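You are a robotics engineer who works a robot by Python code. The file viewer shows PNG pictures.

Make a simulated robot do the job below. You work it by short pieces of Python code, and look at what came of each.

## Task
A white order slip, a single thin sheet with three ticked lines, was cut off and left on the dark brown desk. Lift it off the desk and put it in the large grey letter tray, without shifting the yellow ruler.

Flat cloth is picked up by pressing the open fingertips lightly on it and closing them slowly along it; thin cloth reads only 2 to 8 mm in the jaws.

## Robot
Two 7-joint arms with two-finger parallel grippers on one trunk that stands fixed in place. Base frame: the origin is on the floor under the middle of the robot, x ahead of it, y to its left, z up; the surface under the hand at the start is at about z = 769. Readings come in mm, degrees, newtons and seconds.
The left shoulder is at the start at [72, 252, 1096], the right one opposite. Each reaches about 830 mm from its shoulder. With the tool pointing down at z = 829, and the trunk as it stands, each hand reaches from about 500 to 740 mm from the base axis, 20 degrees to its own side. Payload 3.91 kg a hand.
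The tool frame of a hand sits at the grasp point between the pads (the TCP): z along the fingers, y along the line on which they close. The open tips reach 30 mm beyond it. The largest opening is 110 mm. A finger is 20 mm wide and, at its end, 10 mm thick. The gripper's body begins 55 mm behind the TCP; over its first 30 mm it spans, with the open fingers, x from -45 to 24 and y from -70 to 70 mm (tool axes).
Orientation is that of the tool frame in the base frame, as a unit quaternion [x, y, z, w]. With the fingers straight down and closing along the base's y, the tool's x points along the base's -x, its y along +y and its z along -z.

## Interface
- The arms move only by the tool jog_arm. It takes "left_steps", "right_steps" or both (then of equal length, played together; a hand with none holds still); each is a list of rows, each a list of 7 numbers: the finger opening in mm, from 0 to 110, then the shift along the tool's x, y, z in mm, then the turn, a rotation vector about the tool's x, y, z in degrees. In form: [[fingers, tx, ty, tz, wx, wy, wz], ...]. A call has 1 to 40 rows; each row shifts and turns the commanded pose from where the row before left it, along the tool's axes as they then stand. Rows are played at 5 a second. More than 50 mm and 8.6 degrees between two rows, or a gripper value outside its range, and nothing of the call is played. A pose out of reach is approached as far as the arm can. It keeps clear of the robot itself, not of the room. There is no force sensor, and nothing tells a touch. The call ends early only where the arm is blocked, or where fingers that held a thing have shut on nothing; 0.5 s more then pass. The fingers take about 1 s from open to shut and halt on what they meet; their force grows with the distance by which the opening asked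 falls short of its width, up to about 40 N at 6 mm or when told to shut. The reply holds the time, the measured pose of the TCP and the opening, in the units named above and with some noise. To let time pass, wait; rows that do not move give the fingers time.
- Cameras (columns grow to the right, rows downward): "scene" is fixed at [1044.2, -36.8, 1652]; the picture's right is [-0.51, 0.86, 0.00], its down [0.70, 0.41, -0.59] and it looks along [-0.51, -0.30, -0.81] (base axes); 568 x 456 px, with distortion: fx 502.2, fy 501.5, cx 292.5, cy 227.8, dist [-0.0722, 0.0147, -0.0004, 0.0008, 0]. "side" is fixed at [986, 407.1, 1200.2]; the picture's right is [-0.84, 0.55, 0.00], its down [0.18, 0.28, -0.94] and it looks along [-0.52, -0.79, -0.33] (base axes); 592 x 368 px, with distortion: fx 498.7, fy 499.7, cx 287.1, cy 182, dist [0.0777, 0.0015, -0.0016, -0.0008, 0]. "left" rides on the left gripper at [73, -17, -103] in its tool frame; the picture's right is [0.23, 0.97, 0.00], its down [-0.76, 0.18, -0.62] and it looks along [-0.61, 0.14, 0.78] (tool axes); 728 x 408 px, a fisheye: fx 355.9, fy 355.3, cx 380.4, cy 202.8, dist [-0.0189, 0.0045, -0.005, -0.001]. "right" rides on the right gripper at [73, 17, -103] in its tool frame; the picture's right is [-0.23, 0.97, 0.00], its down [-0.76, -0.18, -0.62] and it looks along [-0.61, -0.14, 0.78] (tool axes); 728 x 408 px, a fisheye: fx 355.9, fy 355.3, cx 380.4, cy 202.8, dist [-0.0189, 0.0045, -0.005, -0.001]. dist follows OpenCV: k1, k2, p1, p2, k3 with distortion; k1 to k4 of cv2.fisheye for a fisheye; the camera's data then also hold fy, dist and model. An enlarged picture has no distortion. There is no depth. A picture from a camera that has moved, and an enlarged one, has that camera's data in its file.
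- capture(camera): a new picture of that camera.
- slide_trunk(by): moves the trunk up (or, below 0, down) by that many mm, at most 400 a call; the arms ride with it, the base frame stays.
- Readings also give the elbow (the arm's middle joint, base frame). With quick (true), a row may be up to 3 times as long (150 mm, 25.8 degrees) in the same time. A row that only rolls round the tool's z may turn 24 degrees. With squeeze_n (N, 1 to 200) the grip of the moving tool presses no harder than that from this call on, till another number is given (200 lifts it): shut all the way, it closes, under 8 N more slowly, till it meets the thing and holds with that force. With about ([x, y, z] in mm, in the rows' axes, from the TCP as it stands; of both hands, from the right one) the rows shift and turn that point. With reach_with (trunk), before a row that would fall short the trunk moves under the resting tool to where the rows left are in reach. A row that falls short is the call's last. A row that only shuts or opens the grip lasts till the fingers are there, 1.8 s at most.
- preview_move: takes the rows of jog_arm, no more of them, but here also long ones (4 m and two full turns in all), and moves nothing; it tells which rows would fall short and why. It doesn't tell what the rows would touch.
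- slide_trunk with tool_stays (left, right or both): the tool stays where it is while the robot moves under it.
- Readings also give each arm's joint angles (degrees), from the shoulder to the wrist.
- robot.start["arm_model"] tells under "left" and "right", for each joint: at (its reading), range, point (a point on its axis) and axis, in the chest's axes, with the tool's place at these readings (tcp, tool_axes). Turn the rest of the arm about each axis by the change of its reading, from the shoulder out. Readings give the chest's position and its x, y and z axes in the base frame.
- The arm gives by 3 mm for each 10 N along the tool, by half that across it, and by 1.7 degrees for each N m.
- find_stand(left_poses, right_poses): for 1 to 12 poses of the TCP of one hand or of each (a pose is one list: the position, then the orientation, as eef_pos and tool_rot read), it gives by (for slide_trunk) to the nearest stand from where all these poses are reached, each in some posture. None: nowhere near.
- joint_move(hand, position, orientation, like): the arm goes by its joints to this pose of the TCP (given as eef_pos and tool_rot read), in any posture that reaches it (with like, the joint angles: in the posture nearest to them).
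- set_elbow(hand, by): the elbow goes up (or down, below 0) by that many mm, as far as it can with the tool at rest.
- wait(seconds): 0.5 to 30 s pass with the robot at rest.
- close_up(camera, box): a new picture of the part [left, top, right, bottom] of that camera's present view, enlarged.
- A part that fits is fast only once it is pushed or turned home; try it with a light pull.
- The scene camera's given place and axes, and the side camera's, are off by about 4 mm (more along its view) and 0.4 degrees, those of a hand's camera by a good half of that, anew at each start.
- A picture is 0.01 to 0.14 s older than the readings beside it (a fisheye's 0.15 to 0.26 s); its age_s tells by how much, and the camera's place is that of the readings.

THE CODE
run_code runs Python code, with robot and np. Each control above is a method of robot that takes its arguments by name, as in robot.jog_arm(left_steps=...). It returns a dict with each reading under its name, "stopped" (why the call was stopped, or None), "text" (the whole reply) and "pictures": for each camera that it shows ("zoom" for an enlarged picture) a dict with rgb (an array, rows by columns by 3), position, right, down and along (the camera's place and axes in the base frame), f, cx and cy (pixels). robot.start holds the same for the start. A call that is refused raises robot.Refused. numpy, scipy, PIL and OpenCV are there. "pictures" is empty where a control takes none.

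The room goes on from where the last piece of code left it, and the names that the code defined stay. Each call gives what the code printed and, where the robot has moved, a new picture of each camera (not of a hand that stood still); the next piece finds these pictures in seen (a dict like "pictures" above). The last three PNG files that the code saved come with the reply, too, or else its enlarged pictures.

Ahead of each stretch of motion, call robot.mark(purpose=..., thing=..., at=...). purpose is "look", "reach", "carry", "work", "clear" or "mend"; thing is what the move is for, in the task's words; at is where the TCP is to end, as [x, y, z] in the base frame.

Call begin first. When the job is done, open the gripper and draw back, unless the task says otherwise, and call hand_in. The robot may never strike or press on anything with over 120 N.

Request:
begin()

```text
The code runs in /workdir/runs/start0.
clock: 0.0
left_eef_pos: [426.7, -65.1, 1048.2]
left_tool_rot: [0.0, 1.0, 0.0, 0.001]
left_gripper_width: 109.9
left_joint angles: [123.2, -0.6, -68.8, 89.4, 93.2, -111.2, 91.2]
left_elbow: [402.8, 221.4, 1126.4]
right_eef_pos: [362.1, -474.8, 1066.7]
right_tool_rot: [0.0, 1.0, -0.001, 0.0]
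right_gripper_width: 110.2
right_joint angles: [41.0, 98.6, 11.9, 113.8, 107.7, -107.1, 26.5]
right_elbow: [89.8, -580.1, 1158.4]
trunk travel left (down, up): [-361.0, 154.0]
chest position: [54.4, 0.9, 1106.5]
chest axes: [[0.8657, 0.0, -0.5005], [0.0, 1.0, 0.0], [0.5005, 0.0, 0.8657]]
at 0 s; pictures: scene, right, left, side
```

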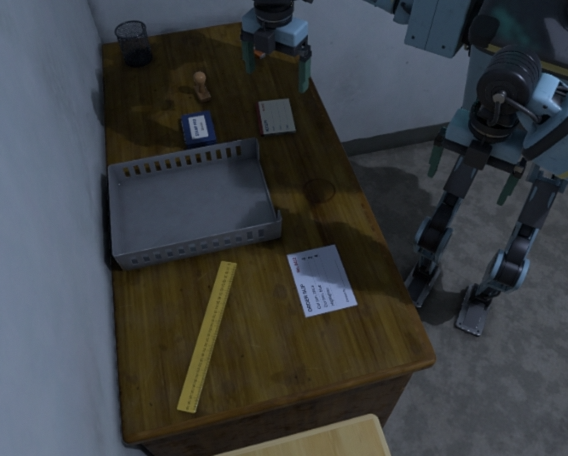

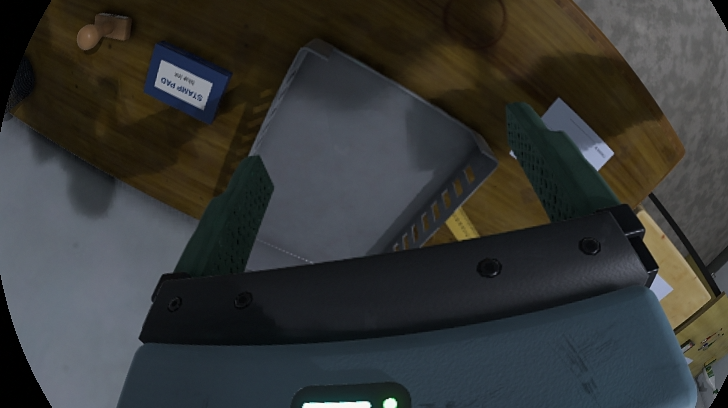

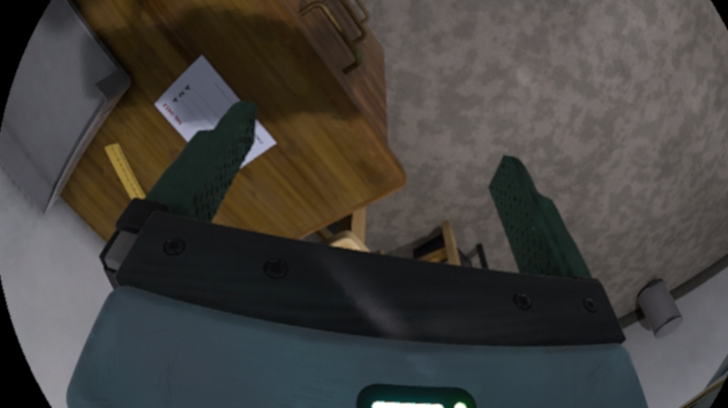

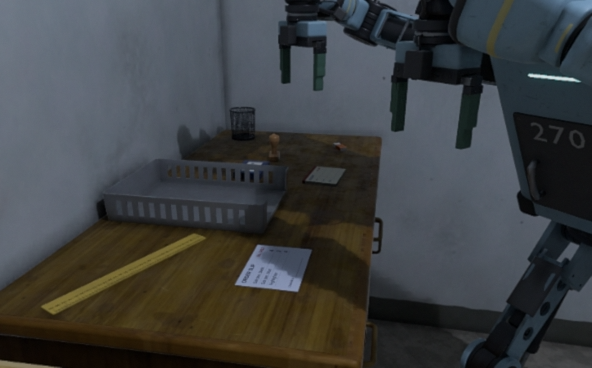

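```python
print(robot.start.keys())
for k,v in robot.start.items():
    if k!='pictures': print(k, v)
for c,p in robot.start['pictures'].items():
    print(c,{k:(v if k!='rgb' else v.shape) for k,v in p.items()})
r1=robot.close_up(camera='scene',box=[250,210,450,400])
r2=robot.close_up(camera='side',box=[200,210,400,368])
print(r1['text']); print({k:(v if k!='rgb' else v.shape) for k,v in r1['pictures']['zoom'].items()})
```

```text
dict_keys(['stopped', 'text', 'clock', 'left_eef_pos', 'left_tool_rot', 'left_gripper_width', 'left_joint angles', 'left_elbow', 'right_eef_pos', 'right_tool_rot', 'right_gripper_width', 'right_joint angles', 'right_elbow', 'trunk travel left (down, up)', 'chest position', 'chest axes', 'pictures', 'arm_model'])
stopped None
text clock: 0.0
left_eef_pos: [426.7, -65.1, 1048.2]
left_tool_rot: [0.0, 1.0, 0.0, 0.001]
left_gripper_width: 109.9
left_joint angles: [123.2, -0.6, -68.8, 89.4, 93.2, -111.2, 91.2]
left_elbow: [402.8, 221.4, 1126.4]
right_eef_pos: [362.1, -474.8, 1066.7]
right_tool_rot: [0.0, 1.0, -0.001, 0.0]
right_gripper_width: 110.2
right_joint angles: [41.0, 98.6, 11.9, 113.8, 107.7, -107.1, 26.5]
right_elbow: [89.8, -580.1, 1158.4]
trunk travel left (down, up): [-361.0, 154.0]
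chest position: [54.4, 0.9, 1106.5]
chest axes: [[0.8657, 0.0, -0.5005], [0.0, 1.0, 0.0], [0.5005, 0.0, 0.8657]]
clock 0.0
left_eef_pos [426.7, -65.1, 1048.2]
left_tool_rot [0.0, 1.0, 0.0, 0.001]
left_gripper_width 109.9
left_joint angles [123.2, -0.6, -68.8, 89.4, 93.2, -111.2, 91.2]
left_elbow [402.8, 221.4, 1126.4]
right_eef_pos [362.1, -474.8, 1066.7]
right_tool_rot [0.0, 1.0, -0.001, 0.0]
right_gripper_width 110.2
right_joint angles [41.0, 98.6, 11.9, 113.8, 107.7, -107.1, 26.5]
right_elbow [89.8, -580.1, 1158.4]
trunk travel left (down, up) [-361.0, 154.0]
chest position [54.4, 0.9, 1106.5]
chest axes [[0.8657, 0.0, -0.5005], [0.0, 1.0, 0.0], [0.5005, 0.0, 0.8657]]
arm_model {'left': {'at': [123.23, -0.6, -68.83, 89.4, 93.22, -111.16, 91.2], 'range': [[-66.0, 170.0], [-23.0, 147.0], [-147.0, 147.0], [2.0, 144.0], [-164.0, 164.0], [-115.0, 115.0], [-172.0, 172.0]], 'point': [[20.0, 182.0, 0.0], [20.0, 252.0, 0.0], [103.5, 251.0, 54.7], [292.2, 220.5, 191.3], [297.9, 128.9, 237.4], [256.7, -66.0, 300.5], [284.3, -65.9, 252.9]], 'axis': [[0.0, -1.0, 0.0], [-0.5481, 0.0, 0.8364], [-0.8364, 0.0105, -0.548], [0.5079, -0.361, -0.7821], [0.1972, 0.9326, -0.3024], [-0.8657, 0.0209, -0.5001], [-0.5002, -0.0005, 0.8659]], 'slides': [False, False, False, False, False, False, False], 'tcp': [351.8, -65.9, 136.0], 'tool_axes': [[-0.8659, 0.0, -0.5002], [-0.0002, 1.0, 0.0004], [0.5002, 0.0005, -0.8659]]}, 'right': {'at': [40.97, 98.61, 11.92, 113.77, 107.65, -107.09, 26.55], 'range': [[-66.0, 170.0], [-23.0, 147.0], [-147.0, 147.0], [2.0, 144.0], [-164.0, 164.0], [-115.0, 115.0], [-172.0, 172.0]], 'point': [[20.0, -182.0, 0.0], [20.0, -252.0, 0.0], [10.2, -350.7, 11.3], [5.5, -580.1, 61.5], [68.4, -564.9, 141.3], [192.3, -475.8, 283.9], [219.9, -475.8, 236.3]], 'axis': [[0.0, -1.0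, 0.0], [-0.7551, 0.0, -0.6557], [-0.0982, -0.9887, 0.113], [-0.7902, 0.1465, 0.5951], [0.5932, 0.4268, 0.6827], [0.3863, -0.8948, 0.2237], [0.5008, -0.0001, -0.8655]], 'slides': [False, False, False, False, False, False, False], 'tcp': [287.5, -475.8, 119.5], 'tool_axes': [[-0.8655, 0.0006, -0.5008], [0.0006, 1.0, 0.0002], [0.5008, -0.0001, -0.8655]]}}
scene {'position': array([1044.2,  -36.8, 1652. ]), 'right': array([-0.5053,  0.8629,  0.    ]), 'down': array([ 0.6972,  0.4083, -0.5892]), 'along': array([-0.5085, -0.2977, -0.808 ]), 'f': 502.2, 'cx': 292.5, 'cy': 227.8, 'fy': 501.5, 'dist': array([-0.0722,  0.0147, -0.0004,  0.0008,  0.    ]), 'model': 'radial', 'age_s': 0.038, 'rgb': (456, 568, 3)}
right {'position': array([ 289.5, -457. , 1168.5]), 'right': array([ 2.283e-01,  9.736e-01, -2.000e-04]), 'down': array([ 0.7609, -0.1783,  0.6239]), 'along': array([ 0.6073, -0.1427, -0.7816]), 'f': 355.9, 'cx': 380.4, 'cy': 202.8, 'fy': 355.3, 'dist': array([-0.0189,  0.0045, -0.005 , -0.001 ]), 'model': 'fisheye', 'age_s': 0.246, 'rgb': (408, 728, 3)}
left {'position': array([ 354. ,  -83.8, 1152.4]), 'right': array([-2.252e-01,  9.744e-01, -6.000e-04]), 'down': array([0.7627, 0.1767, 0.6221]), 'along': array([ 0.6062,  0.1396, -0.7829]), 'f': 355.9, 'cx': 380.4, 'cy': 202.8, 'fy': 355.3, 'dist': array([-0.0189,  0.0045, -0.005 , -0.001 ]), 'model': 'fisheye', 'age_s': 0.211, 'rgb': (408, 728, 3)}
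side {'position': array([ 986. ,  407.1, 1200.2]), 'right': array([-0.8372,  0.5468,  0.    ]), 'down': array([ 0.1815,  0.2779, -0.9433]), 'along': array([-0.5158, -0.7898, -0.3319]), 'f': 498.7, 'cx': 287.1, 'cy': 182.0, 'fy': 499.7, 'dist': array([ 0.0777,  0.0015, -0.0016, -0.0008,  0.    ]), 'model': 'radial', 'age_s': 0.039, 'rgb': (368, 592, 3)}
2.35 times; it has an f, cx and cy of its own
{'position': array([1044.2,  -36.8, 1652. ]), 'right': array([-0.5053,  0.8629,  0.    ]), 'down': array([ 0.6972,  0.4083, -0.5892]), 'along': array([-0.5085, -0.2977, -0.808 ]), 'f': 1178.6, 'cx': 146.7, 'cy': 41.9, 'age_s': 0.038, 'rgb': (453, 568, 3)}
at 0 s; pictures: 002_zoom.png, 003_zoom.png
```

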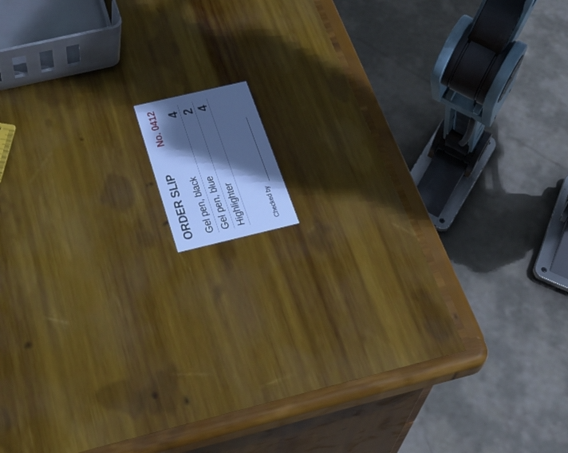

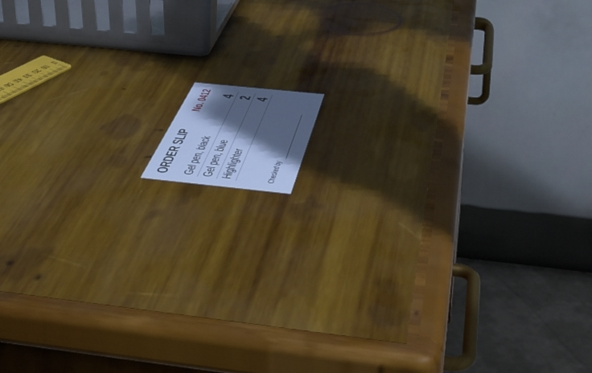

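```python
import cv2
from PIL import Image
from scipy.spatial.transform import Rotation as R
def ray(p,uv):
    u,v=uv
    K=np.array([[p['f'],0,p['cx']],[0,p.get('fy',p['f']),p['cy']],[0,0,1.]])
    pt=np.array([[[u,v]]],float)
    if p.get('model')=='fisheye':
        x,y=cv2.fisheye.undistortPoints(pt,K,np.array(p['dist'],float)).ravel()
    elif 'dist' in p:
        x,y=cv2.undistortPoints(pt,K,np.array(p['dist'],float)).ravel()
    else:
        x=(u-p['cx'])/p['f'];y=(v-p['cy'])/p['f']
    d=x*np.array(p['right'])+y*np.array(p['down'])+np.array(p['along'])
    return np.array(p['position'],float),d/np.linalg.norm(d)
def onz(p,uv,z):
    o,d=ray(p,uv); return o+d*(z-o[2])/d[2]
def tri(*obs):
    A=np.zeros((3,3));b=np.zeros(3)
    rs=[ray(p,uv) for p,uv in obs]
    for o,d in rs:
        M=np.eye(3)-np.outer(d,d);A+=M;b+=M@o
    X=np.linalg.solve(A,b)
    return X,[round(float(np.linalg.norm(np.cross(X-o,d))),1) for o,d in rs]
def proj(p,X):
    X=np.atleast_2d(np.array(X,float))-p['position']
    c=np.stack([X@p['right'],X@p['down'],X@p['along']],1)
    K=np.array([[p['f'],0,p['cx']],[0,p.get('fy',p['f']),p['cy']],[0,0,1.]])
    if p.get('model')=='fisheye':
        return cv2.fisheye.projectPoints(c.reshape(-1,1,3),np.zeros(3),np.zeros(3),K,np.array(p['dist'],float))[0].reshape(-1,2)
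    return cv2.projectPoints(c,np.zeros(3),np.zeros(3),K,np.array(p.get('dist',np.zeros(5)),float))[0].reshape(-1,2)
np.set_printoptions(precision=1,suppress=True)
zs=r1['pictures']['zoom'];zd=r2['pictures']['zoom']
cs=[(134,106),(246.5,81.5),(299,223),(178.5,252)]
cd=[(194,82.5),(324.5,94),(291,194),(140.5,177.5)]
for a,b in zip(cs,cd):
    print(tri((zs,a),(zd,b)),onz(zs,a,769),onz(zd,b,769))
P=robot.start['pictures']
for uv in [(155,104),(202,55),(277,143)]:
    print('left',onz(P['left'],uv,769))
for uv in [(560,97),(614,153)]:
    print('right',onz(P['right'],uv,769))
print('edge')
for uv in [(331,0),(400,155),(484,345),(470,355),(300,400),(110,447)]:
    print(onz(zs,uv,769))
for uv in [(475,5),(460,180),(442,350),(200,317),(0,292)]:
    print(onz(zd,uv,769))
r3=robot.close_up(camera='scene',box=[90,120,300,290])
r4=robot.close_up(camera='side',box=[90,130,310,260])
r5=robot.close_up(camera='scene',box=[275,235,375,325])
```

```text
(array([ 564.9, -333.7,  777.9]), [4.3, 4.3]) [ 555.3 -336.2  769. ] [ 561.5 -347.5  769. ]
(array([ 491.5, -260.2,  778.6]), [3.8, 3.8]) [ 481.1 -261.8  769. ] [ 485.5 -273.9  769. ]
(array([ 593.2, -157.8,  776.9]), [3.3, 3.3]) [ 585.6 -158.1  769. ] [ 590.1 -167.4  769. ]
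(array([ 666.7, -230.5,  777. ]), [3.6, 3.6]) [ 659.4 -231.8  769. ] [ 664.9 -241.5  769. ]
left [ 555.7 -342.   769. ]
left [ 482.4 -268.7  769. ]
left [ 586.4 -163.9  769. ]
right [ 482.5 -264.5  769. ]
right [ 586.5 -163.1  769. ]
edge
[ 357.3 -235.7  769. ]
[ 482.3 -111.4  769. ]
[608.2  13.1 769. ]
[621.3   6.7 769. ]
[720.  -91.7 769. ]
[ 823.  -197.8  769. ]
[ 262.7 -343.6  769. ]
[ 483.  -118.8  769. ]
[610.3   8.5 769. ]
[706.7 -88.3 769. ]
[ 793.4 -172.5  769. ]
at 0 s; pictures: 004_zoom.png, 005_zoom.png, 006_zoom.png
```

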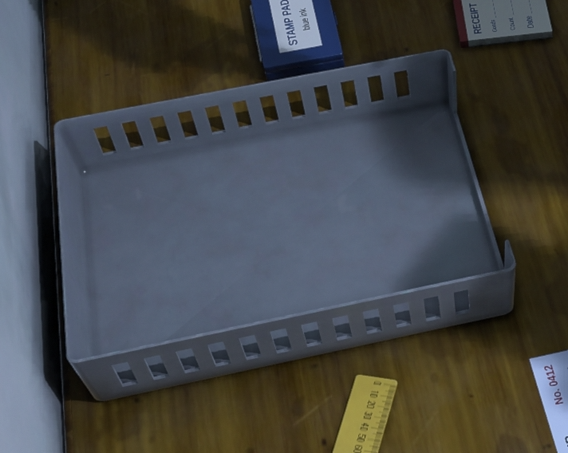

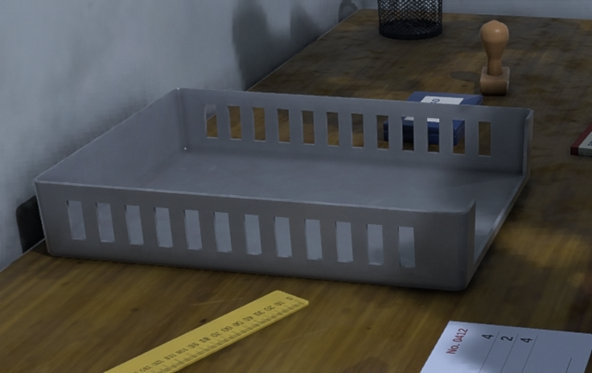

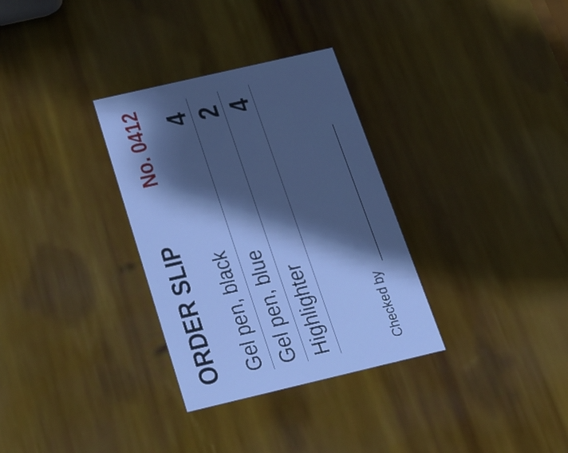

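```python
r6=robot.close_up(camera='side',box=[320,200,420,368])
r7=robot.close_up(camera='left',box=[270,0,430,210])
r8=robot.close_up(camera='side',box=[370,20,510,160])
```

```text
at 0 s; pictures: 007_zoom.png, 008_zoom.png, 009_zoom.png
```

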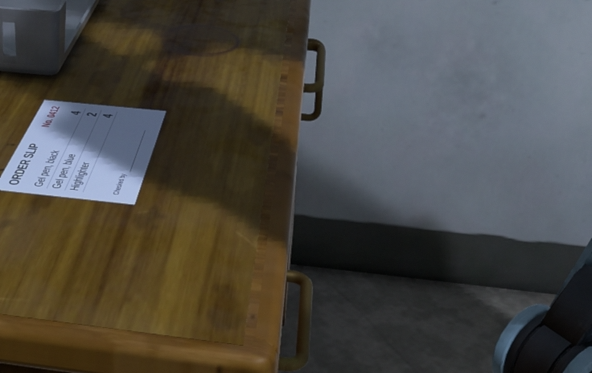

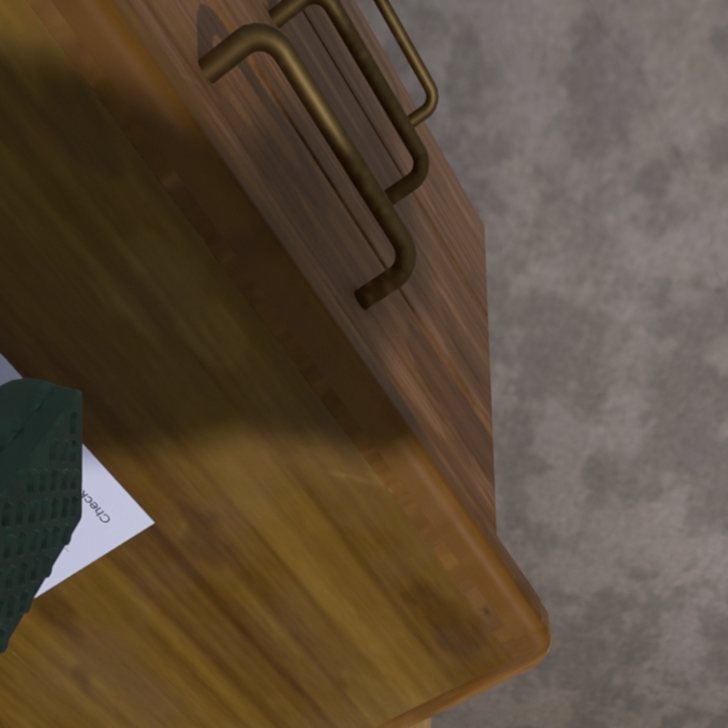

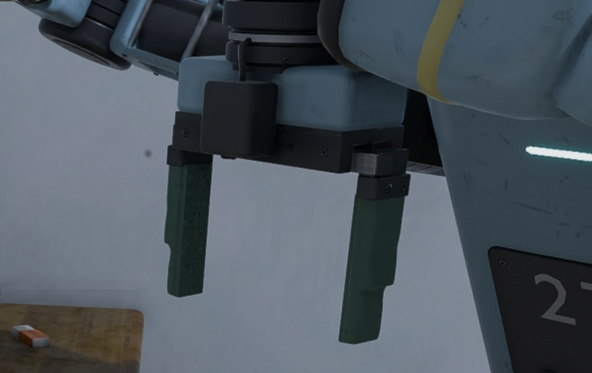

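```python
r9=robot.close_up(camera='left',box=[140,40,300,180])
r10=robot.close_up(camera='right',box=[490,70,700,200])
r11=robot.close_up(camera='side',box=[225,238,325,300])
```

```text
at 0 s; pictures: 010_zoom.png, 011_zoom.png, 012_zoom.png
```

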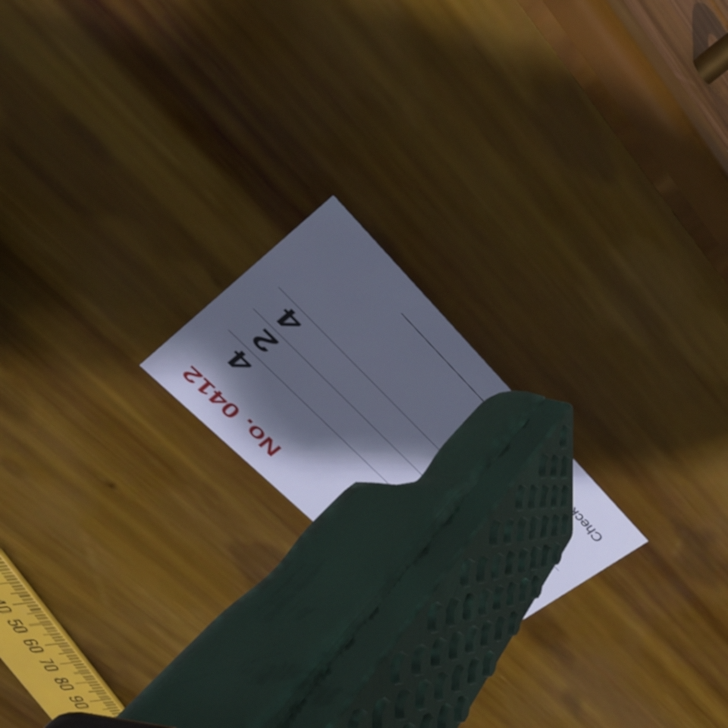

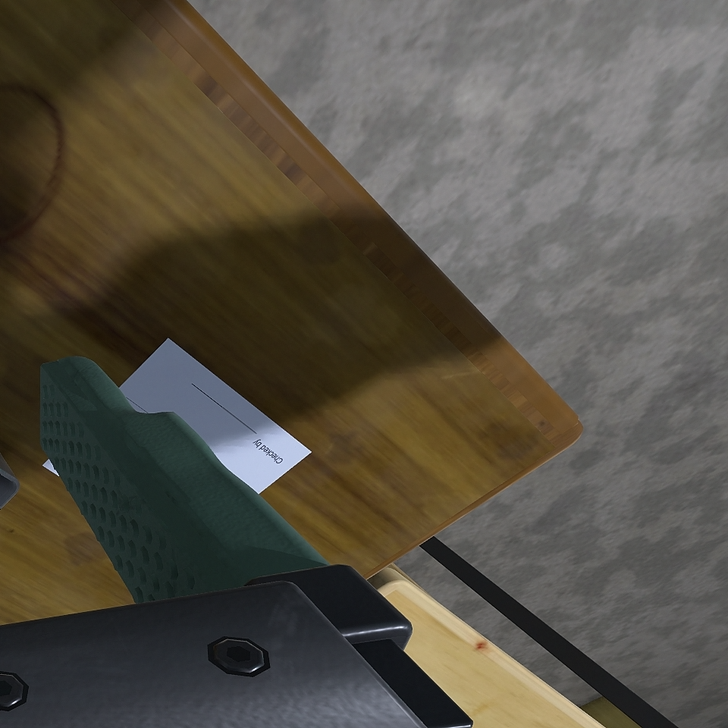

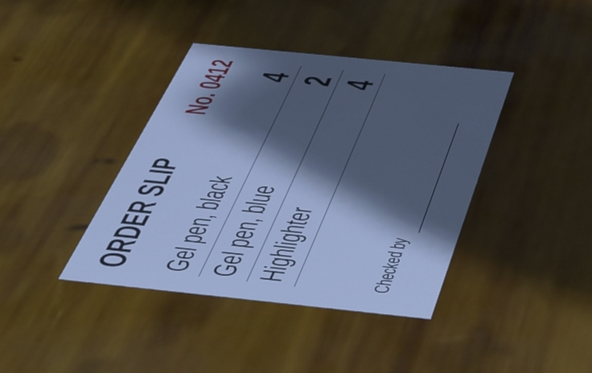

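```python
Z=lambda r:r['pictures']['zoom']
zl,zr=Z(r9),Z(r10)
for a,b in [((139.5,365),(42.5,465)),((333.5,195),(168.5,338)),((648,541.5),(311.5,452))]:
    print(tri((zl,a),(zr,b)),onz(zl,a,769),onz(zr,b,769))
n=np.array([-1,1,0])/2**.5; m=np.array([1,1,0])/2**.5
def nm(X): return np.array([X@n,X@m,X[2]])
print('edge right cam',[nm(onz(zr,uv,765)) for uv in [(187,0),(385,210),(575,413)]])
print('edge left cam',[nm(onz(Z(r7),uv,750)) for uv in [(118,0),(300,268),(497,535)]])
print('band left cam',[nm(onz(Z(r7),uv,769)) for uv in [(27,0),(368,462),(482,622)]])
print('band right cam',[nm(onz(zr,uv,769)) for uv in [(150,37),(305,197),(540,438)]])
# handle
print('handle', [ (nm(tri((Z(r7),a),(Z(r6),b))[0]),tri((Z(r7),a),(Z(r6),b))[1]) for a,b in [((262,35),(304,279)),((405,268),(300,361))]])
# tray
for a,b in [((70,360),(35,181)),((57,123),(178,89)),((449,50),(530,110)),((513,268),(467,212)),((512,312),(463,290)),((85,172),(186,149))]:
    X,e=tri((Z(r3),a),(Z(r4),b)); print('tray',X,e,nm(X), nm(onz(Z(r3),a,X[2]-9)))
print('ruler',[nm(onz(P['scene'],uv,770)) for uv in [(221,261),(237,263),(178,409),(195,413)]])
print('slip',[nm(onz(zl,uv,769)) for uv in [(139.5,365),(333.5,195),(648,541.5)]])
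```

```text
(array([ 554.4, -340.8,  772.4]), [0.1, 0.1]) [ 556.2 -343.1  769. ] [ 556.5 -339.9  769. ]
(array([ 481.5, -267.3,  771.9]), [0.3, 0.3]) [ 482.2 -268.6  769. ] [ 483.3 -265.9  769. ]
(array([ 585.7, -163.9,  771.5]), [0.2, 0.2]) [ 587.  -164.4  769. ] [ 587.8 -162.   769. ]
edge right cam [array([-420.7,   32.5,  765. ]), array([-420.9,  198.4,  765. ]), array([-421.6,  425.3,  765. ])]
edge left cam [array([-422.6,  157.7,  750. ]), array([-423.9,  253.7,  750. ]), array([-419.9,  387.3,  750. ])]
band left cam [array([-440.8,  144.6,  769. ]), array([-441. ,  323.2,  769. ]), array([-442.6,  411.6,  769. ])]
band right cam [array([-439.6,   27.5,  769. ]), array([-441. ,  152.6,  769. ]), array([-443.4,  421. ,  769. ])]
handle [(array([-412.2,  188.8,  647.4]), [2.2, 2.2]), (array([-411.9,  294.7,  650.7]), [0.7, 0.7])]
tray [ 769.5 -603.1  838.6] [4.0, 4.0] [-970.6  117.7  838.6] [-970.1  107.9  829.6]
tray [ 597.4 -774.   840.2] [4.3, 4.3] [-969.7 -124.9  840.2] [-968.9 -138.   831.2]
tray [ 363.3 -536.1  843.8] [6.0, 6.0] [-636.  -122.1  843.8] [-629.1 -136.4  834.8]
tray [ 532.1 -365.8  840.5] [2.1, 2.1] [-634.9  117.5  840.5] [-631.5  109.4  831.5]
tray [ 533.6 -368.3  779.7] [3.6, 3.6] [-637.7  116.9  779.7] [-633.3  108.2  770.7]
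tray [ 598.3 -763.   785.1] [4.5, 4.5] [-962.5 -116.4  785.1] [-961.3 -128.9  776.1]
ruler [array([-767. ,  135.2,  770. ]), array([-735.7,  148.4,  770. ]), array([-893.2,  417.6,  770. ]), array([-865.4,  431.7,  770. ])]
slip [array([-636. ,  150.7,  769. ]), array([-530.9,  151. ,  769. ]), array([-531.3,  298.8,  769. ])]
at 0 s; pictures: none, as the robot has not moved
```

```python
from scipy.optimize import least_squares
AM=robot.start['arm_model']
def fk(q,hand='right',cp=None,ca=None):
    M=AM[hand]
    cp=np.array(robot.start['chest position'] if cp is None else cp); ca=np.array(robot.start['chest axes'] if ca is None else ca)
    T=np.eye(3);t=np.zeros(3);pts=[]
    for i in range(7):
        p=np.array(M['point'][i]);a=np.array(M['axis'][i]);a=a/np.linalg.norm(a)
        pts.append(T@p+t)
        Ri=R.from_rotvec(a*np.radians(q[i]-M['at'][i])).as_matrix()
        t=T@(p-Ri@p)+t;T=T@Ri
    pos=T@np.array(M['tcp'])+t; Rm=T@np.array(M['tool_axes']).T
    return ca.T@pos+cp, ca.T@Rm, np.array(pts)@ca+cp
print(fk(AM['right']['at']))
def ik(pos,Rm,q0,hand='right',cp=None,ca=None,w=0.02):
    rg=np.array(AM[hand]['range']);q0=np.clip(np.array(q0,float),rg[:,0]+.1,rg[:,1]-.1)
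    def f(q):
        p,Rq,_=fk(q,hand,cp,ca)
        return np.r_[p-pos,300*R.from_matrix(Rq@Rm.T).as_rotvec(),w*(q-q0)]
    s=least_squares(f,q0,bounds=(rg[:,0],rg[:,1]))
    return s.x,np.linalg.norm(s.fun[:6])
def W(a,b,z): return a*n+b*m+np.array([0,0,z])
def ori(yaw,pitch,s):
    # heading yaw, pitch down; closing axis in the vertical plane. s=+1: camera on the left of heading
    y,p=np.radians([yaw,pitch]);h=np.array([np.cos(y),np.sin(y),0]);l=np.array([-np.sin(y),np.cos(y),0])
    z=h*np.cos(p)+np.array([0,0,-np.sin(p)]);x=s*l
    return np.stack([x,np.cross(z,x),z],1)
def quat(Rm): return R.from_matrix(Rm).as_quat().tolist()
q0=AM['right']['at']
for s in (1,-1):
  for yaw in (-45,-30,-15,0):
    q=q0
    # roll there
    R0=fk(q0)[1];p0=fk(q0)[0]
    way=[(W(-600,200,799),ori(yaw,90,s)),(W(-455,200,799),ori(yaw,90,s)),(W(-385,190,769),ori(yaw,10,s)),(W(-385,190,900),ori(yaw,10,s)),(W(-740,-14,840),ori(-45,45,s))]
    print('s',s,'yaw',yaw)
    for p1,R1 in way:
        rv=R.from_matrix(R1@R0.T).as_rotvec()
        for t in np.linspace(0,1,7)[1:]:
            q,e=ik(p0+(p1-p0)*t,R.from_rotvec(rv*t).as_matrix()@R0,q)
        p0,R0=p1,R1
        print('   ',q,round(e,1),'elbow',fk(q)[2][3])
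    print('   ',robot.find_stand(right_poses=[list(map(float,p))+quat(Rm) for p,Rm in way])['text'])
```

```text
(array([ 363.1, -474.9, 1066.1]), array([[-1.,  0.,  0.],
       [ 0.,  1., -0.],
       [-0., -0., -1.]]), array([[  71.7, -181.1, 1096.5],
       [  71.7, -251.1, 1096.5],
       [  68.9, -349.8, 1111.2],
       [  89.9, -579.2, 1157. ],
       [ 184.3, -564. , 1194.6],
       [ 363. , -474.9, 1256. ],
       [ 363. , -474.9, 1201. ]]))
s 1 yaw -45
    [-41.  147.   38.3  86.2 114.  -52.1 172. ] 3.6 elbow [ 352.9 -416.7 1168.2]
    [-34.4 147.   33.7 104.  121.3 -43.3 172. ] 79.7 elbow [ 342.5 -418.4 1198.2]
    [ -66.   143.7   72.3  128.7    7.6 -115.   172. ] 295.1 elbow [ 354.3 -425.  1057.4]
    [ -66.   138.3   82.6  135.3    5.2 -115.   172. ] 234.4 elbow [ 338.1 -450.1 1064.4]
    [-66.   99.1  79.9 107.4  42.2 -65.9 172. ] 41.5 elbow [ 152.3 -575.1 1082.7]
    by: 0.0
s 1 yaw -30
    [-41.  147.   38.6  86.8 112.9 -52.2 158.5] 0.0 elbow [ 353.  -416.6 1168.1]
    [-38.8 147.   41.9 105.3 108.5 -49.9 172. ] 47.8 elbow [ 350.3 -415.5 1180.1]
    [ -66.   142.4   67.6  137.8   -0.  -115.   172. ] 261.9 elbow [ 349.5 -432.2 1055.6]
    [ -66.   138.5   79.6  142.7    1.3 -115.   172. ] 191.0 elbow [ 338.3 -449.6 1062.8]
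    [-66.   99.1  79.9 107.4  42.2 -65.9 172. ] 41.5 elbow [ 152.3 -575.1 1082.7]
    by: -100.0
s 1 yaw -15
    [-41.  147.   38.6  86.8 112.9 -52.2 143.5] 0.0 elbow [ 353.  -416.7 1168.1]
    [-42.6 147.   47.9 109.2  96.6 -54.8 172. ] 12.6 elbow [ 355.6 -413.7 1164.3]
    [ -66.   134.8   63.2  144.    -4.4 -101.3  172. ] 232.5 elbow [ 322.2 -468.5 1056.4]
    [ -66.   143.1   77.1  144.    -0.9 -115.   172. ] 156.4 elbow [ 353.  -427.6 1060. ]
    [-66.   99.1  79.9 107.4  42.2 -65.9 172. ] 41.5 elbow [ 152.3 -575.1 1082.7]
    by: None
s 1 yaw 0
    [-41.  147.   38.6  86.8 112.9 -52.2 128.5] 0.0 elbow [ 353.  -416.7 1168.1]
    [-43.3 147.   48.9 111.1  92.7 -55.7 162.2] 0.0 elbow [ 356.6 -413.4 1161. ]
    [-66.  127.1  60.6 144.   -6.3 -81.  172. ] 201.2 elbow [ 290.3 -500.9 1058.5]
    [ -66.   140.1   75.1  144.    -0.7 -101.5  172. ] 137.8 elbow [ 343.3 -442.3 1060. ]
    [-66.   99.1  79.9 107.4  42.2 -65.9 172. ] 41.5 elbow [ 152.3 -575.1 1082.7]
    by: None
s -1 yaw -45
    [-41.6 146.4  39.8  86.8 111.8 -52.9  -6.1] 0.0 elbow [ 352.1 -419.3 1165.2]
    [-43.3 147.   48.9 111.1  92.8 -55.7  27.1] 0.0 elbow [ 356.6 -413.4 1161. ]
    [ -66.   147.    51.   129.5   15.9 -115.    54.5] 158.2 elbow [ 359.9 -412.8 1047. ]
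    [ -51.1  147.    56.6  136.8   30.1 -115.    50.7] 149.5 elbow [ 363.5 -411.3 1125.2]
    [-27.9 108.7  28.6 111.   36.  -61.2  17.9] 0.0 elbow [ 187.8 -561.6 1138.1]
    by: 0.0
s -1 yaw -30
    [-42.1 146.   40.7  86.8 111.  -53.5 -20.8] 0.0 elbow [ 351.5 -421.2 1162.9]
    [-43.3 147.   48.9 111.1  92.8 -55.7  12.1] 0.0 elbow [ 356.6 -413.4 1161. ]
    [ -66.   147.    46.   134.2    1.3 -115.    47.8] 129.4 elbow [ 358.7 -414.2 1045.2]
    [ -61.6  147.    59.2  137.4    7.7 -115.    36.7] 111.0 elbow [ 364.3 -410.7 1072.9]
    [-26.3 109.8  26.1 111.   36.2 -60.4  19. ] 0.0 elbow [ 190.6 -559.8 1143.4]
    by: 0.0
s -1 yaw -15
    [-42.5 145.5  41.6  86.8 110.3 -54.1 -35.6] 0.0 elbow [ 350.9 -423.  1160.7]
    [-43.3 147.   48.9 111.1  92.8 -55.7  -2.9] 0.0 elbow [ 356.6 -413.4 1161. ]
    [ -66.   147.    40.1  135.6  -12.5 -109.8   43. ] 101.3 elbow [ 357.3 -416.1 1043.2]
    [ -66.   147.    57.6  141.5   -7.4 -115.    28.3] 63.9 elbow [ 361.3 -411.1 1049.7]
    [-54.7 101.6  62.1 111.   33.7 -67.2   8.3] 0.0 elbow [ 165.7 -571.7 1091. ]
    by: 0.0
s -1 yaw 0
    [-42.9 145.2  42.4  86.8 109.6 -54.6 -50.3] 0.0 elbow [ 350.4 -424.6 1158.6]
    [-43.3 147.   48.9 111.1  92.8 -55.7 -17.9] 0.0 elbow [ 356.6 -413.4 1161. ]
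    [ -66.   147.    34.3  134.8  -25.4 -102.    40.4] 71.7 elbow [ 355.8 -418.1 1041.5]
    [ -66.   147.    50.8  144.   -19.1 -112.5   25.7] 24.5 elbow [ 359.9 -412.8 1046.9]
    [-52.6 101.9  59.6 111.   33.8 -66.9   8.8] 0.0 elbow [ 166.7 -571.4 1093.5]
    by: 100.0
at 0 s; pictures: scene, side
```

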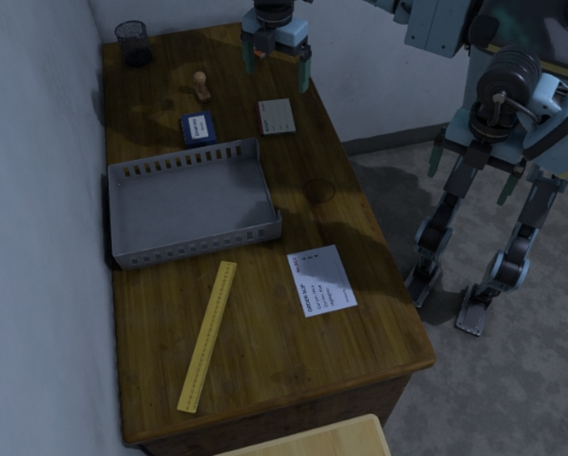

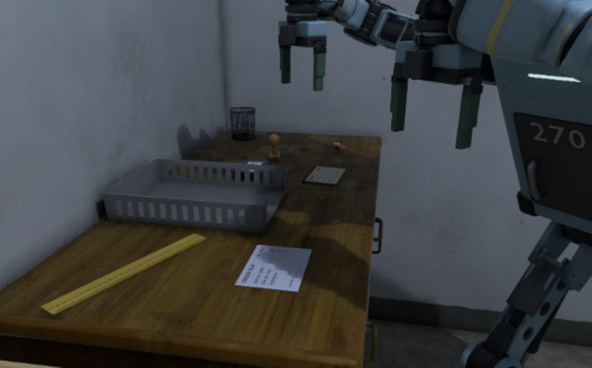

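```python
def rel(p0,R0,p1,R1,g):
    return [float(g)]+(R0.T@(p1-p0)).tolist()+np.degrees(R.from_matrix(R0.T@R1).as_rotvec()).tolist()
pS=np.array(robot.start['right_eef_pos']);RS=R.from_quat(robot.start['right_tool_rot']).as_matrix()
def prev(way,p0=pS,R0=RS,g=30):
    rows=[]
    for p1,R1 in way:
        rows.append(rel(p0,R0,p1,R1,g));p0,R0=p1,R1
    return robot.preview_move(right_steps=rows)
for s in (1,-1):
  for yaw in (-45,-30,-15):
    way=[(W(-600,215,830),ori(yaw,90,s)),(W(-600,215,799),ori(yaw,90,s)),(W(-455,215,799),ori(yaw,90,s)),(W(-340,190,790),ori(yaw,10,s)),(W(-385,200,769),ori(yaw,10,s)),(W(-385,190,900),ori(yaw,10,s)),(W(-740,-14,840),ori(-45,45,s))]
    r=prev(way);print(s,yaw,r['text'])
    for p,Rm in way[3:5]:
        q,e=ik(p,Rm,[70,30,-50,110,0,-90,0]);print('    ',q,round(e,1),fk(q)[2][[3,5]].ravel())
print(r.keys())
```

```text
1 -45 right hand would fall short: row 3, 4, 5, 6, 7 (row 3: joint 2, 7 at its end (1 is at the shoulder); short by 147.0 mm and 1.0 degrees; another posture of the arm reaches the last pose; with reach_with the robot looks for a place from which the rows are in reach)
     [  37.3    5.2  -66.   108.   -77.1 -115.   166.9] 0.0 [ 126.  -254.   766.8  242.5   26.2  823. ]
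     [  40.2    8.4  -62.5  104.2  -70.4 -111.   171.8] 0.0 [ 144.  -273.1  771.   281.3    1.5  802. ]
1 -30 right hand would fall short: row 3, 4, 5, 6, 7 (row 3: joint 2, 7 at its end (1 is at the shoulder); short by 81.0 mm and 0.0 degrees; another posture of the arm reaches the last pose; with reach_with the robot looks for a place from which the rows are in reach)
     [  36.    13.4  -69.4  116.3  -72.9 -104.6  166.4] 0.0 [ 116.3 -300.7  769.1  212.7  -12.5  823. ]
     [ 35.6  15.4 -62.5 112.5 -68.9 -97.1 169.9] 0.0 [ 117.6 -313.6  771.5  251.6  -37.3  802. ]
1 -15 right hand would fall short: row 3, 4, 5, 6, 7 (row 3: joint 2, 7 at its end (1 is at the shoulder); short by 13.0 mm and 0.0 degrees; another posture of the arm reaches the last pose; with reach_with the robot looks for a place from which the rows are in reach)
     [ 31.1  20.9 -67.2 123.4 -70.1 -88.5 165.3] 0.0 [  89.3 -344.1  776.1  194.1  -57.7  823. ]
     [ 30.   22.3 -58.9 119.3 -66.5 -79.9 168.1] 0.0 [  87.1 -353.4  778.8  232.9  -82.4  802. ]
-1 -45 right hand would fall short: row 4, 5, 6, 7 (row 4: the arm would meet the other arm; short by 110.0 mm and 74.0 degrees; another posture of the arm reaches the last pose; with reach_with the robot looks for a place from which the rows are in reach)
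     [  37.3    5.2  -66.   108.   -77.1 -115.   -13.1] 0.0 [ 126.  -254.   766.8  242.4   26.2  823. ]
     [  43.8   10.1  -66.5  104.2  -66.7 -115.    -6.5] 0.0 [ 162.4 -282.2  776.4  281.3    1.4  802. ]
-1 -30 right hand would fall short: row 4, 5, 6, 7 (row 4: the arm would meet the other arm; short by 109.0 mm and 74.0 degrees; another posture of the arm reaches the last pose; with reach_with the robot looks for a place from which the rows are in reach)
     [  46.3   16.2  -79.3  116.3  -65.3 -115.    -9.4] 0.0 [ 168.7 -315.4  783.3  212.7  -12.6  823. ]
     [  54.7   21.1  -82.9  112.5  -53.7 -115.     0.1] 0.0 [ 209.4 -343.   806.2  251.6  -37.3  802. ]
-1 -15 right hand would fall short: row 4, 5, 6, 7 (row 4: the arm would meet the other arm; short by 107.0 mm and 73.0 degrees; another posture of the arm reaches the last pose; with reach_with the robot looks for a place from which the rows are in reach)
     [  53.8   25.3  -89.6  123.5  -57.9 -109.    -4.7] 0.0 [ 198.1 -366.   809.3  194.   -57.7  823. ]
     [  54.5   29.5  -85.5  119.3  -53.5 -101.5    0.4] 0.0 [ 200.1 -388.7  820.4  232.9  -82.5  802. ]
dict_keys(['stopped', 'text', 'right hand would fall short', 'pictures'])
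at 0 s; pictures: scene, side
```

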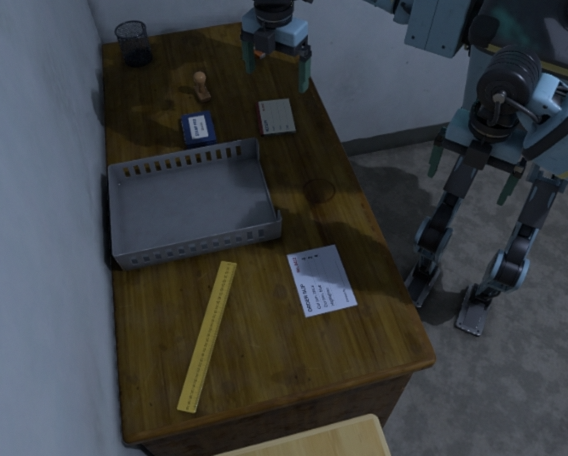

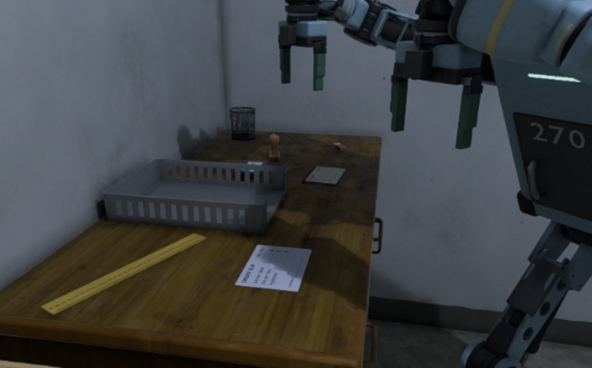

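```python
def swivel(p,Rm,cp,ca):
    out=[]
    for q0 in ([20,20,-40,90,-60,-70,0],[45,30,-70,90,-50,-90,0],[70,40,-90,90,-30,-100,0],[100,40,-90,90,60,-80,0]):
        q,e=ik(p,Rm,q0,cp=cp,ca=ca);el=fk(q,cp=cp,ca=ca)[2][3]
        print('     ',q,round(e,1),'elbow nm',nm(el))
for dx,pit in ((0,30),(-40,12)):
    cp=np.array([54+dx,1,1216.]);ca=R.from_euler('y',pit,degrees=True).as_matrix().T
    print('chest',cp,pit)
    for nme,p,Rm in [('press',W(-606,225,798),ori(-30,90,-1)),('pre',W(-345,190,769),ori(-30,0,-1)),('pinch',W(-385,200,769),ori(-30,0,-1)),('lift',W(-400,180,900),ori(-30,0,-1)),('place',W(-740,-14,840),ori(-30,45,-1))]:
        print('  ',nme);swivel(p,Rm,cp,ca)
way=[(W(-606,225,798),ori(-30,90,-1)),(W(-461,225,798),ori(-30,90,-1)),(W(-345,190,769),ori(-30,0,-1)),(W(-385,200,769),ori(-30,0,-1)),(W(-400,180,900),ori(-30,0,-1)),(W(-740,-14,840),ori(-30,45,-1))]
for dz in (0,-60,-110,-150):
    print(dz,robot.find_stand(right_poses=[list(map(float,p+[0,0,dz]))+quat(Rm) for p,Rm in way])['text'])
```

```text
chest [  54.    1. 1216.] 30
   press
      [  64.3    7.5   -8.2   69.3   11.1 -102.6  -55. ] 0.0 elbow nm [-404.8   -5.9  949.7]
      [ 67.1  17.  -24.   69.3  27.7 -99.  -44.8] 0.0 elbow nm [-441.3  -35.1  965.9]
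      [ 73.9  26.5 -44.   69.3  45.5 -91.7 -34.9] 0.0 elbow nm [-481.2  -57.   999.6]
      [ 94.5  35.  -85.2  69.3  73.6 -73.5 -24.1] 0.0 elbow nm [-531.1  -58.9 1083.3]
   pre
      [ 24.8   5.8 -56.8  83.7 -91.9 -87.4  14. ] 0.0 elbow nm [-224.1 -143.2  872.3]
      [  40.6   12.1  -79.6   83.7  -72.4 -105.4   16.5] 0.0 elbow nm [-303.7 -109.1  881.1]
      [  50.6   12.7  -93.5   83.7  -59.8 -115.    21. ] 0.0 elbow nm [-340.1  -76.9  895.3]
      [  50.6   12.7  -93.5   83.7  -59.8 -115.    21. ] 0.0 elbow nm [-340.1  -76.9  895.3]
   pinch
      [ 27.8   7.4 -54.1  83.2 -88.9 -84.   14.1] 0.0 elbow nm [-244.5 -136.8  872.4]
      [  43.3   14.3  -77.3   83.2  -69.6 -101.6   17.4] 0.0 elbow nm [-323.8 -107.   886.6]
      [  57.3   14.9  -97.3   83.2  -51.7 -114.3   24.9] 0.0 elbow nm [-372.4  -63.   911.6]
      [  58.1   14.8  -98.5   83.2  -50.6 -115.    25.5] 0.0 elbow nm [-374.6  -60.1  913.3]
   lift
      [ 22.8  11.9 -49.2 113.8 -86.1 -80.8 -10.2] 0.0 elbow nm [-245.4 -175.5  875.9]
      [  44.4   23.4  -73.3  113.8  -70.9 -105.5   -5.2] 0.0 elbow nm [-364.1 -140.2  901.2]
      [  54.8   25.2  -84.7  113.8  -63.5 -115.    -0.9] 0.0 elbow nm [-403.8 -113.5  922.2]
      [  54.8   25.2  -84.7  113.8  -63.4 -115.    -0.9] 0.0 elbow nm [-403.8 -113.5  922.2]
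   place
      [ 32.2  62.4 -20.2 101.   17.9 -54.7 -23.7] 0.0 elbow nm [-457.3 -307.7 1043.7]
      [ 55.1  73.8 -54.4 101.   18.2 -49.9  -5.6] 0.0 elbow nm [-495.2 -302.  1108. ]
      [ 76.4  76.1 -80.3 101.   17.7 -48.    2.5] 0.0 elbow nm [-509.4 -292.4 1134.7]
      [ 88.7  76.2 -94.9 101.   17.4 -47.    6.6] 0.0 elbow nm [-515.9 -286.1 1147.6]
chest [  14.    1. 1216.] 12
   press
      [ 54.3   5.2  -6.7  53.9   8.4 -95.7 -57.7] 0.0 elbow nm [-393.6    1.1  986.8]
      [ 56.6  13.2 -24.4  53.9  26.1 -93.1 -49. ] 0.0 elbow nm [-422.6  -23.   998.4]
      [ 61.9  20.6 -44.6  53.9  44.3 -87.5 -41.1] 0.0 elbow nm [-452.3  -40.4 1022.8]
      [ 78.5  27.5 -86.5  53.9  77.2 -71.8 -32.3] 0.0 elbow nm [-492.   -43.  1090.2]
   pre
      [ 13.4   5.5 -58.7  78.6 -86.4 -87.7  15.3] 0.0 elbow nm [-222.4 -141.2  878.6]
      [  28.6   10.9  -81.9   78.6  -65.9 -104.5   19.4] 0.0 elbow nm [-295.2 -107.4  894.6]
      [  40.4   10.8  -99.3   78.6  -49.1 -115.    26.5] 0.0 elbow nm [-333.5  -68.3  917.2]
      [  40.4   10.8  -99.3   78.6  -49.1 -115.    26.5] 0.0 elbow nm [-333.5  -68.3  917.2]
   pinch
      [ 16.5   6.9 -56.1  77.3 -83.8 -84.2  15.8] 0.0 elbow nm [-242.2 -134.   880.8]
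      [  31.3   12.8  -79.8   77.3  -63.5 -100.4   20.6] 0.0 elbow nm [-313.6 -104.6  901. ]
      [  44.    12.9  -99.2   77.3  -45.4 -111.3   28.6] 0.0 elbow nm [-354.3  -64.8  928.5]
      [  49.2   11.7 -107.3   77.3  -36.9 -115.    33.3] 0.0 elbow nm [-365.8  -44.7  942.3]
   lift
      [ 12.9  13.3 -51.2 108.6 -79.9 -83.3  -8.7] 0.0 elbow nm [-255.9 -174.8  882.9]
      [  34.5   23.5  -76.6  108.6  -63.  -106.7   -0.9] 0.0 elbow nm [-366.3 -138.1  921.8]
      [  44.3   24.7  -87.9  108.6  -54.8 -115.     4.4] 0.0 elbow nm [-400.  -113.   946.4]
      [  44.4   24.7  -87.9  108.6  -54.8 -115.     4.4] 0.0 elbow nm [-400.  -113.   946.4]
   place
      [ 24.3  57.9 -25.9  93.   18.8 -54.2 -28.3] 0.0 elbow nm [-442.6 -301.  1033.8]
      [ 46.4  68.6 -60.7  93.   20.8 -48.9  -9.5] 0.0 elbow nm [-480.4 -299.1 1099.7]
      [ 66.5  70.6 -87.   93.   21.  -46.1   0.4] 0.0 elbow nm [-496.7 -288.2 1132.6]
      [  78.1   70.3 -102.    93.    20.8  -44.6    5.9] 0.0 elbow nm [-504.4 -279.7 1149.6]
0 by: -100.0
-60 by: -100.0
-110 by: -100.0
-150 by: -100.0
at 0 s; pictures: scene, side
```

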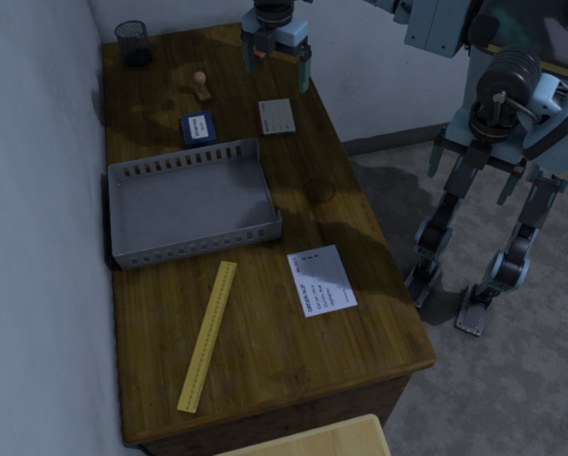

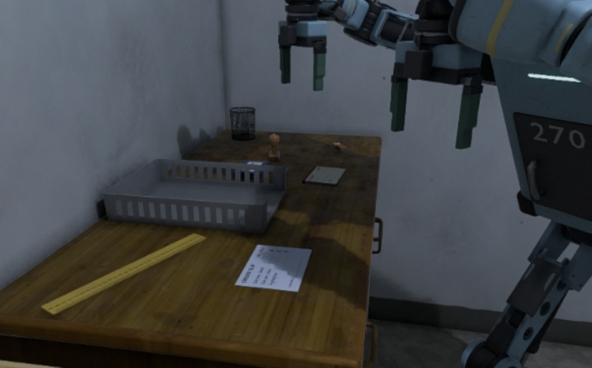

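```python
def fs(p,Rm,hand='right'): 
    return robot.find_stand(**{hand+'_poses':[list(map(float,p))+quat(Rm)]})['by']
for p,Rm in way:
    print(nm(p),[fs(p+[0,0,dz],Rm) for dz in (0,-60,-110)])
for yaw in (-45,-30,-20,-10,0):
    print(yaw,[[fs(W(a,190,769),ori(yaw,pt,-1)) for a in (-345,-385)] for pt in (0,10,20)])
print('press further out',[fs(W(a,225,798),ori(-30,90,-1)) for a in (-620,-660,-700,-740,-780,-820)])
print('high',[[fs(np.array([x,-252,z]),ori(0,-90,-1)) for z in (1900,1950,2000,2040,2070)] for x in (-150,50,250)])
```

```text
[-606.  225.  798.] [-100.0, -100.0, -100.0]
[-461.  225.  798.] [0.0, 0.0, 0.0]
[-345.  190.  769.] [0.0, 0.0, 0.0]
[-385.  200.  769.] [0.0, 0.0, 0.0]
[-400.  180.  900.] [0.0, 0.0, 0.0]
[-740.  -14.  840.] [0.0, 0.0, 0.0]
-45 [[0.0, 0.0], [0.0, 0.0], [0.0, 0.0]]
-30 [[0.0, 0.0], [0.0, 0.0], [0.0, 0.0]]
-20 [[0.0, 0.0], [0.0, 0.0], [0.0, 0.0]]
-10 [[0.0, 0.0], [0.0, 0.0], [0.0, 0.0]]
0 [[0.0, 0.0], [0.0, 0.0], [0.0, 0.0]]
press further out [-100.0, -200.0, -200.0, -200.0, None, None]
high [[100.0, None, None, None, None], [100.0, 100.0, None, None, None], [100.0, 100.0, None, None, None]]
at 0 s; pictures: scene, side
```

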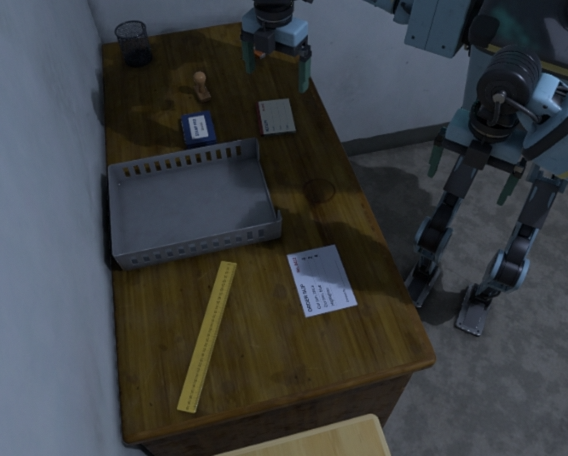

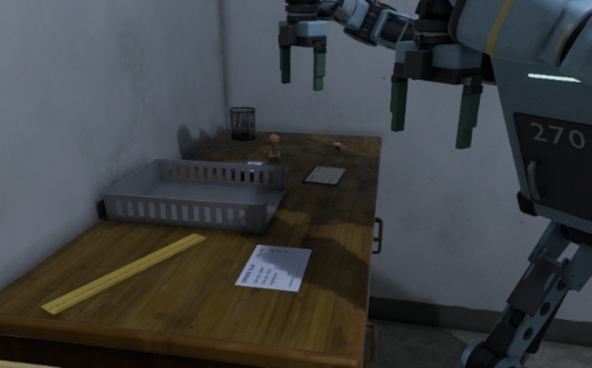

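```python
import time
t0=time.time()
S=np.array([72,-252,1096.])
for el in (20,50,70,90,110):
    d=np.array([np.cos(np.radians(el)),0,np.sin(np.radians(el))])
    print(el,[(L,fs(S+L*d,ori(0,-el,-1))) for L in range(760,1001,30)],round(time.time()-t0))
    if time.time()-t0>40: break
print([ (yaw,fs(W(-606,225,798),ori(yaw,90,-1))) for yaw in (-90,-60,-45,-15)])
print([ (a,fs(W(a,225,798),ori(-30,90,-1))) for a in (-520,-560,-580,-595)])
```

```text
20 [(760, 0.0), (790, 0.0), (820, None), (850, None), (880, None), (910, None), (940, None), (970, None), (1000, None)] 1
50 [(760, 100.0), (790, 100.0), (820, 100.0), (850, 100.0), (880, None), (910, None), (940, None), (970, None), (1000, None)] 2
70 [(760, 100.0), (790, 100.0), (820, 100.0), (850, 100.0), (880, 100.0), (910, None), (940, None), (970, None), (1000, None)] 3
90 [(760, 100.0), (790, 100.0), (820, 100.0), (850, 100.0), (880, 100.0), (910, None), (940, None), (970, None), (1000, None)] 4
110 [(760, 100.0), (790, 100.0), (820, 100.0), (850, 100.0), (880, None), (910, None), (940, None), (970, None), (1000, None)] 5
[(-90, -100.0), (-60, -100.0), (-45, -100.0), (-15, -100.0)]
[(-520, 0.0), (-560, 0.0), (-580, 0.0), (-595, -100.0)]
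at 0 s; pictures: scene, side
```

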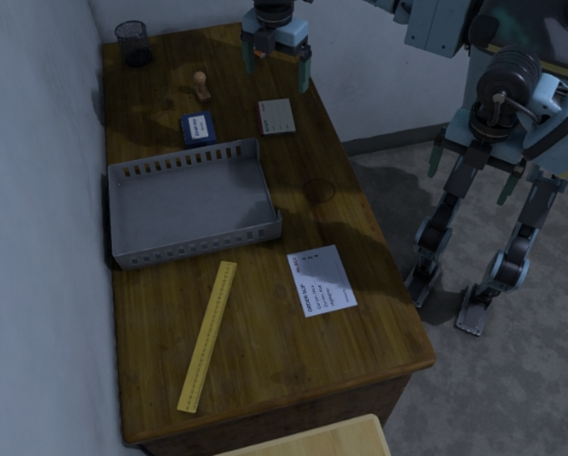

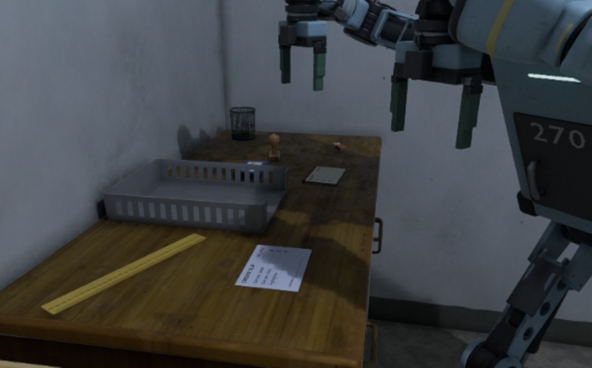

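```python
robot.mark(purpose='reach',thing='white order slip',at=W(-606,225,798).tolist())
r=robot.slide_trunk(by=100,tool_stays='right');print(r['text'])
def cur(r): return np.array(r['right_eef_pos']),R.from_quat(r['right_tool_rot']).as_matrix()
p0,R0=cur(r)
for yaw in (-45,-30,-20):
    way=[(W(-606,225,830),ori(yaw,90,-1)),(W(-606,225,798),ori(yaw,90,-1)),(W(-461,225,798),ori(yaw,90,-1)),(W(-440,220,825),ori(yaw,80,-1)),(W(-345,200,810),ori(yaw,10,-1)),(W(-345,200,769),ori(yaw,0,-1)),(W(-385,210,769),ori(yaw,0,-1)),(W(-400,180,900),ori(yaw,0,-1)),(W(-740,-14,840),ori(yaw,45,-1))]
    print(yaw,prev(way,p0,R0)['text'])
```

```text
clock: 2.2
left_eef_pos: [427.2, -66.2, 1147.1]
left_tool_rot: [0.0, 1.0, -0.001, 0.0]
left_gripper_width: 109.9
left_joint angles: [107.5, -2.5, -64.7, 83.9, 85.7, -115.0, 85.1]
left_elbow: [374.1, 207.5, 1207.2]
right_eef_pos: [362.6, -476.7, 1064.7]
right_tool_rot: [0.0, 1.0, -0.001, -0.001]
right_gripper_width: 110.2
right_joint angles: [17.4, 97.3, 5.4, 115.2, 98.3, -90.5, 25.7]
right_elbow: [72.5, -582.0, 1248.7]
trunk travel left (down, up): [-461.0, 54.0]
chest position: [22.3, -0.2, 1209.4]
chest axes: [[0.946, 0.0, -0.3241], [0.0, 1.0, 0.0], [0.3241, 0.0, 0.946]]
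-45 right hand would fall short: row 1, 2, 3, 4, 5, 6, 7, 8, 9 (row 1: joint 1, 2 at its end (1 is at the shoulder); short by 40.0 mm and 5.0 degrees; another posture of the arm reaches the last pose; with reach_with the robot looks for a place from which the rows are in reach)
-30 right hand would fall short: row 1, 2, 3, 4, 5, 6, 7, 8, 9 (row 1: joint 1, 2 at its end (1 is at the shoulder); short by 40.0 mm and 6.0 degrees; another posture of the arm reaches the last pose; with reach_with the robot looks for a place from which the rows are in reach)
-20 right hand would fall short: row 1, 2, 3, 4, 5, 6, 7, 8, 9 (row 1: joint 1, 2 at its end (1 is at the shoulder); short by 40.0 mm and 7.0 degrees; another posture of the arm reaches the last pose; with reach_with the robot looks for a place from which the rows are in reach)
at 2 s; pictures: scene, left, side
```

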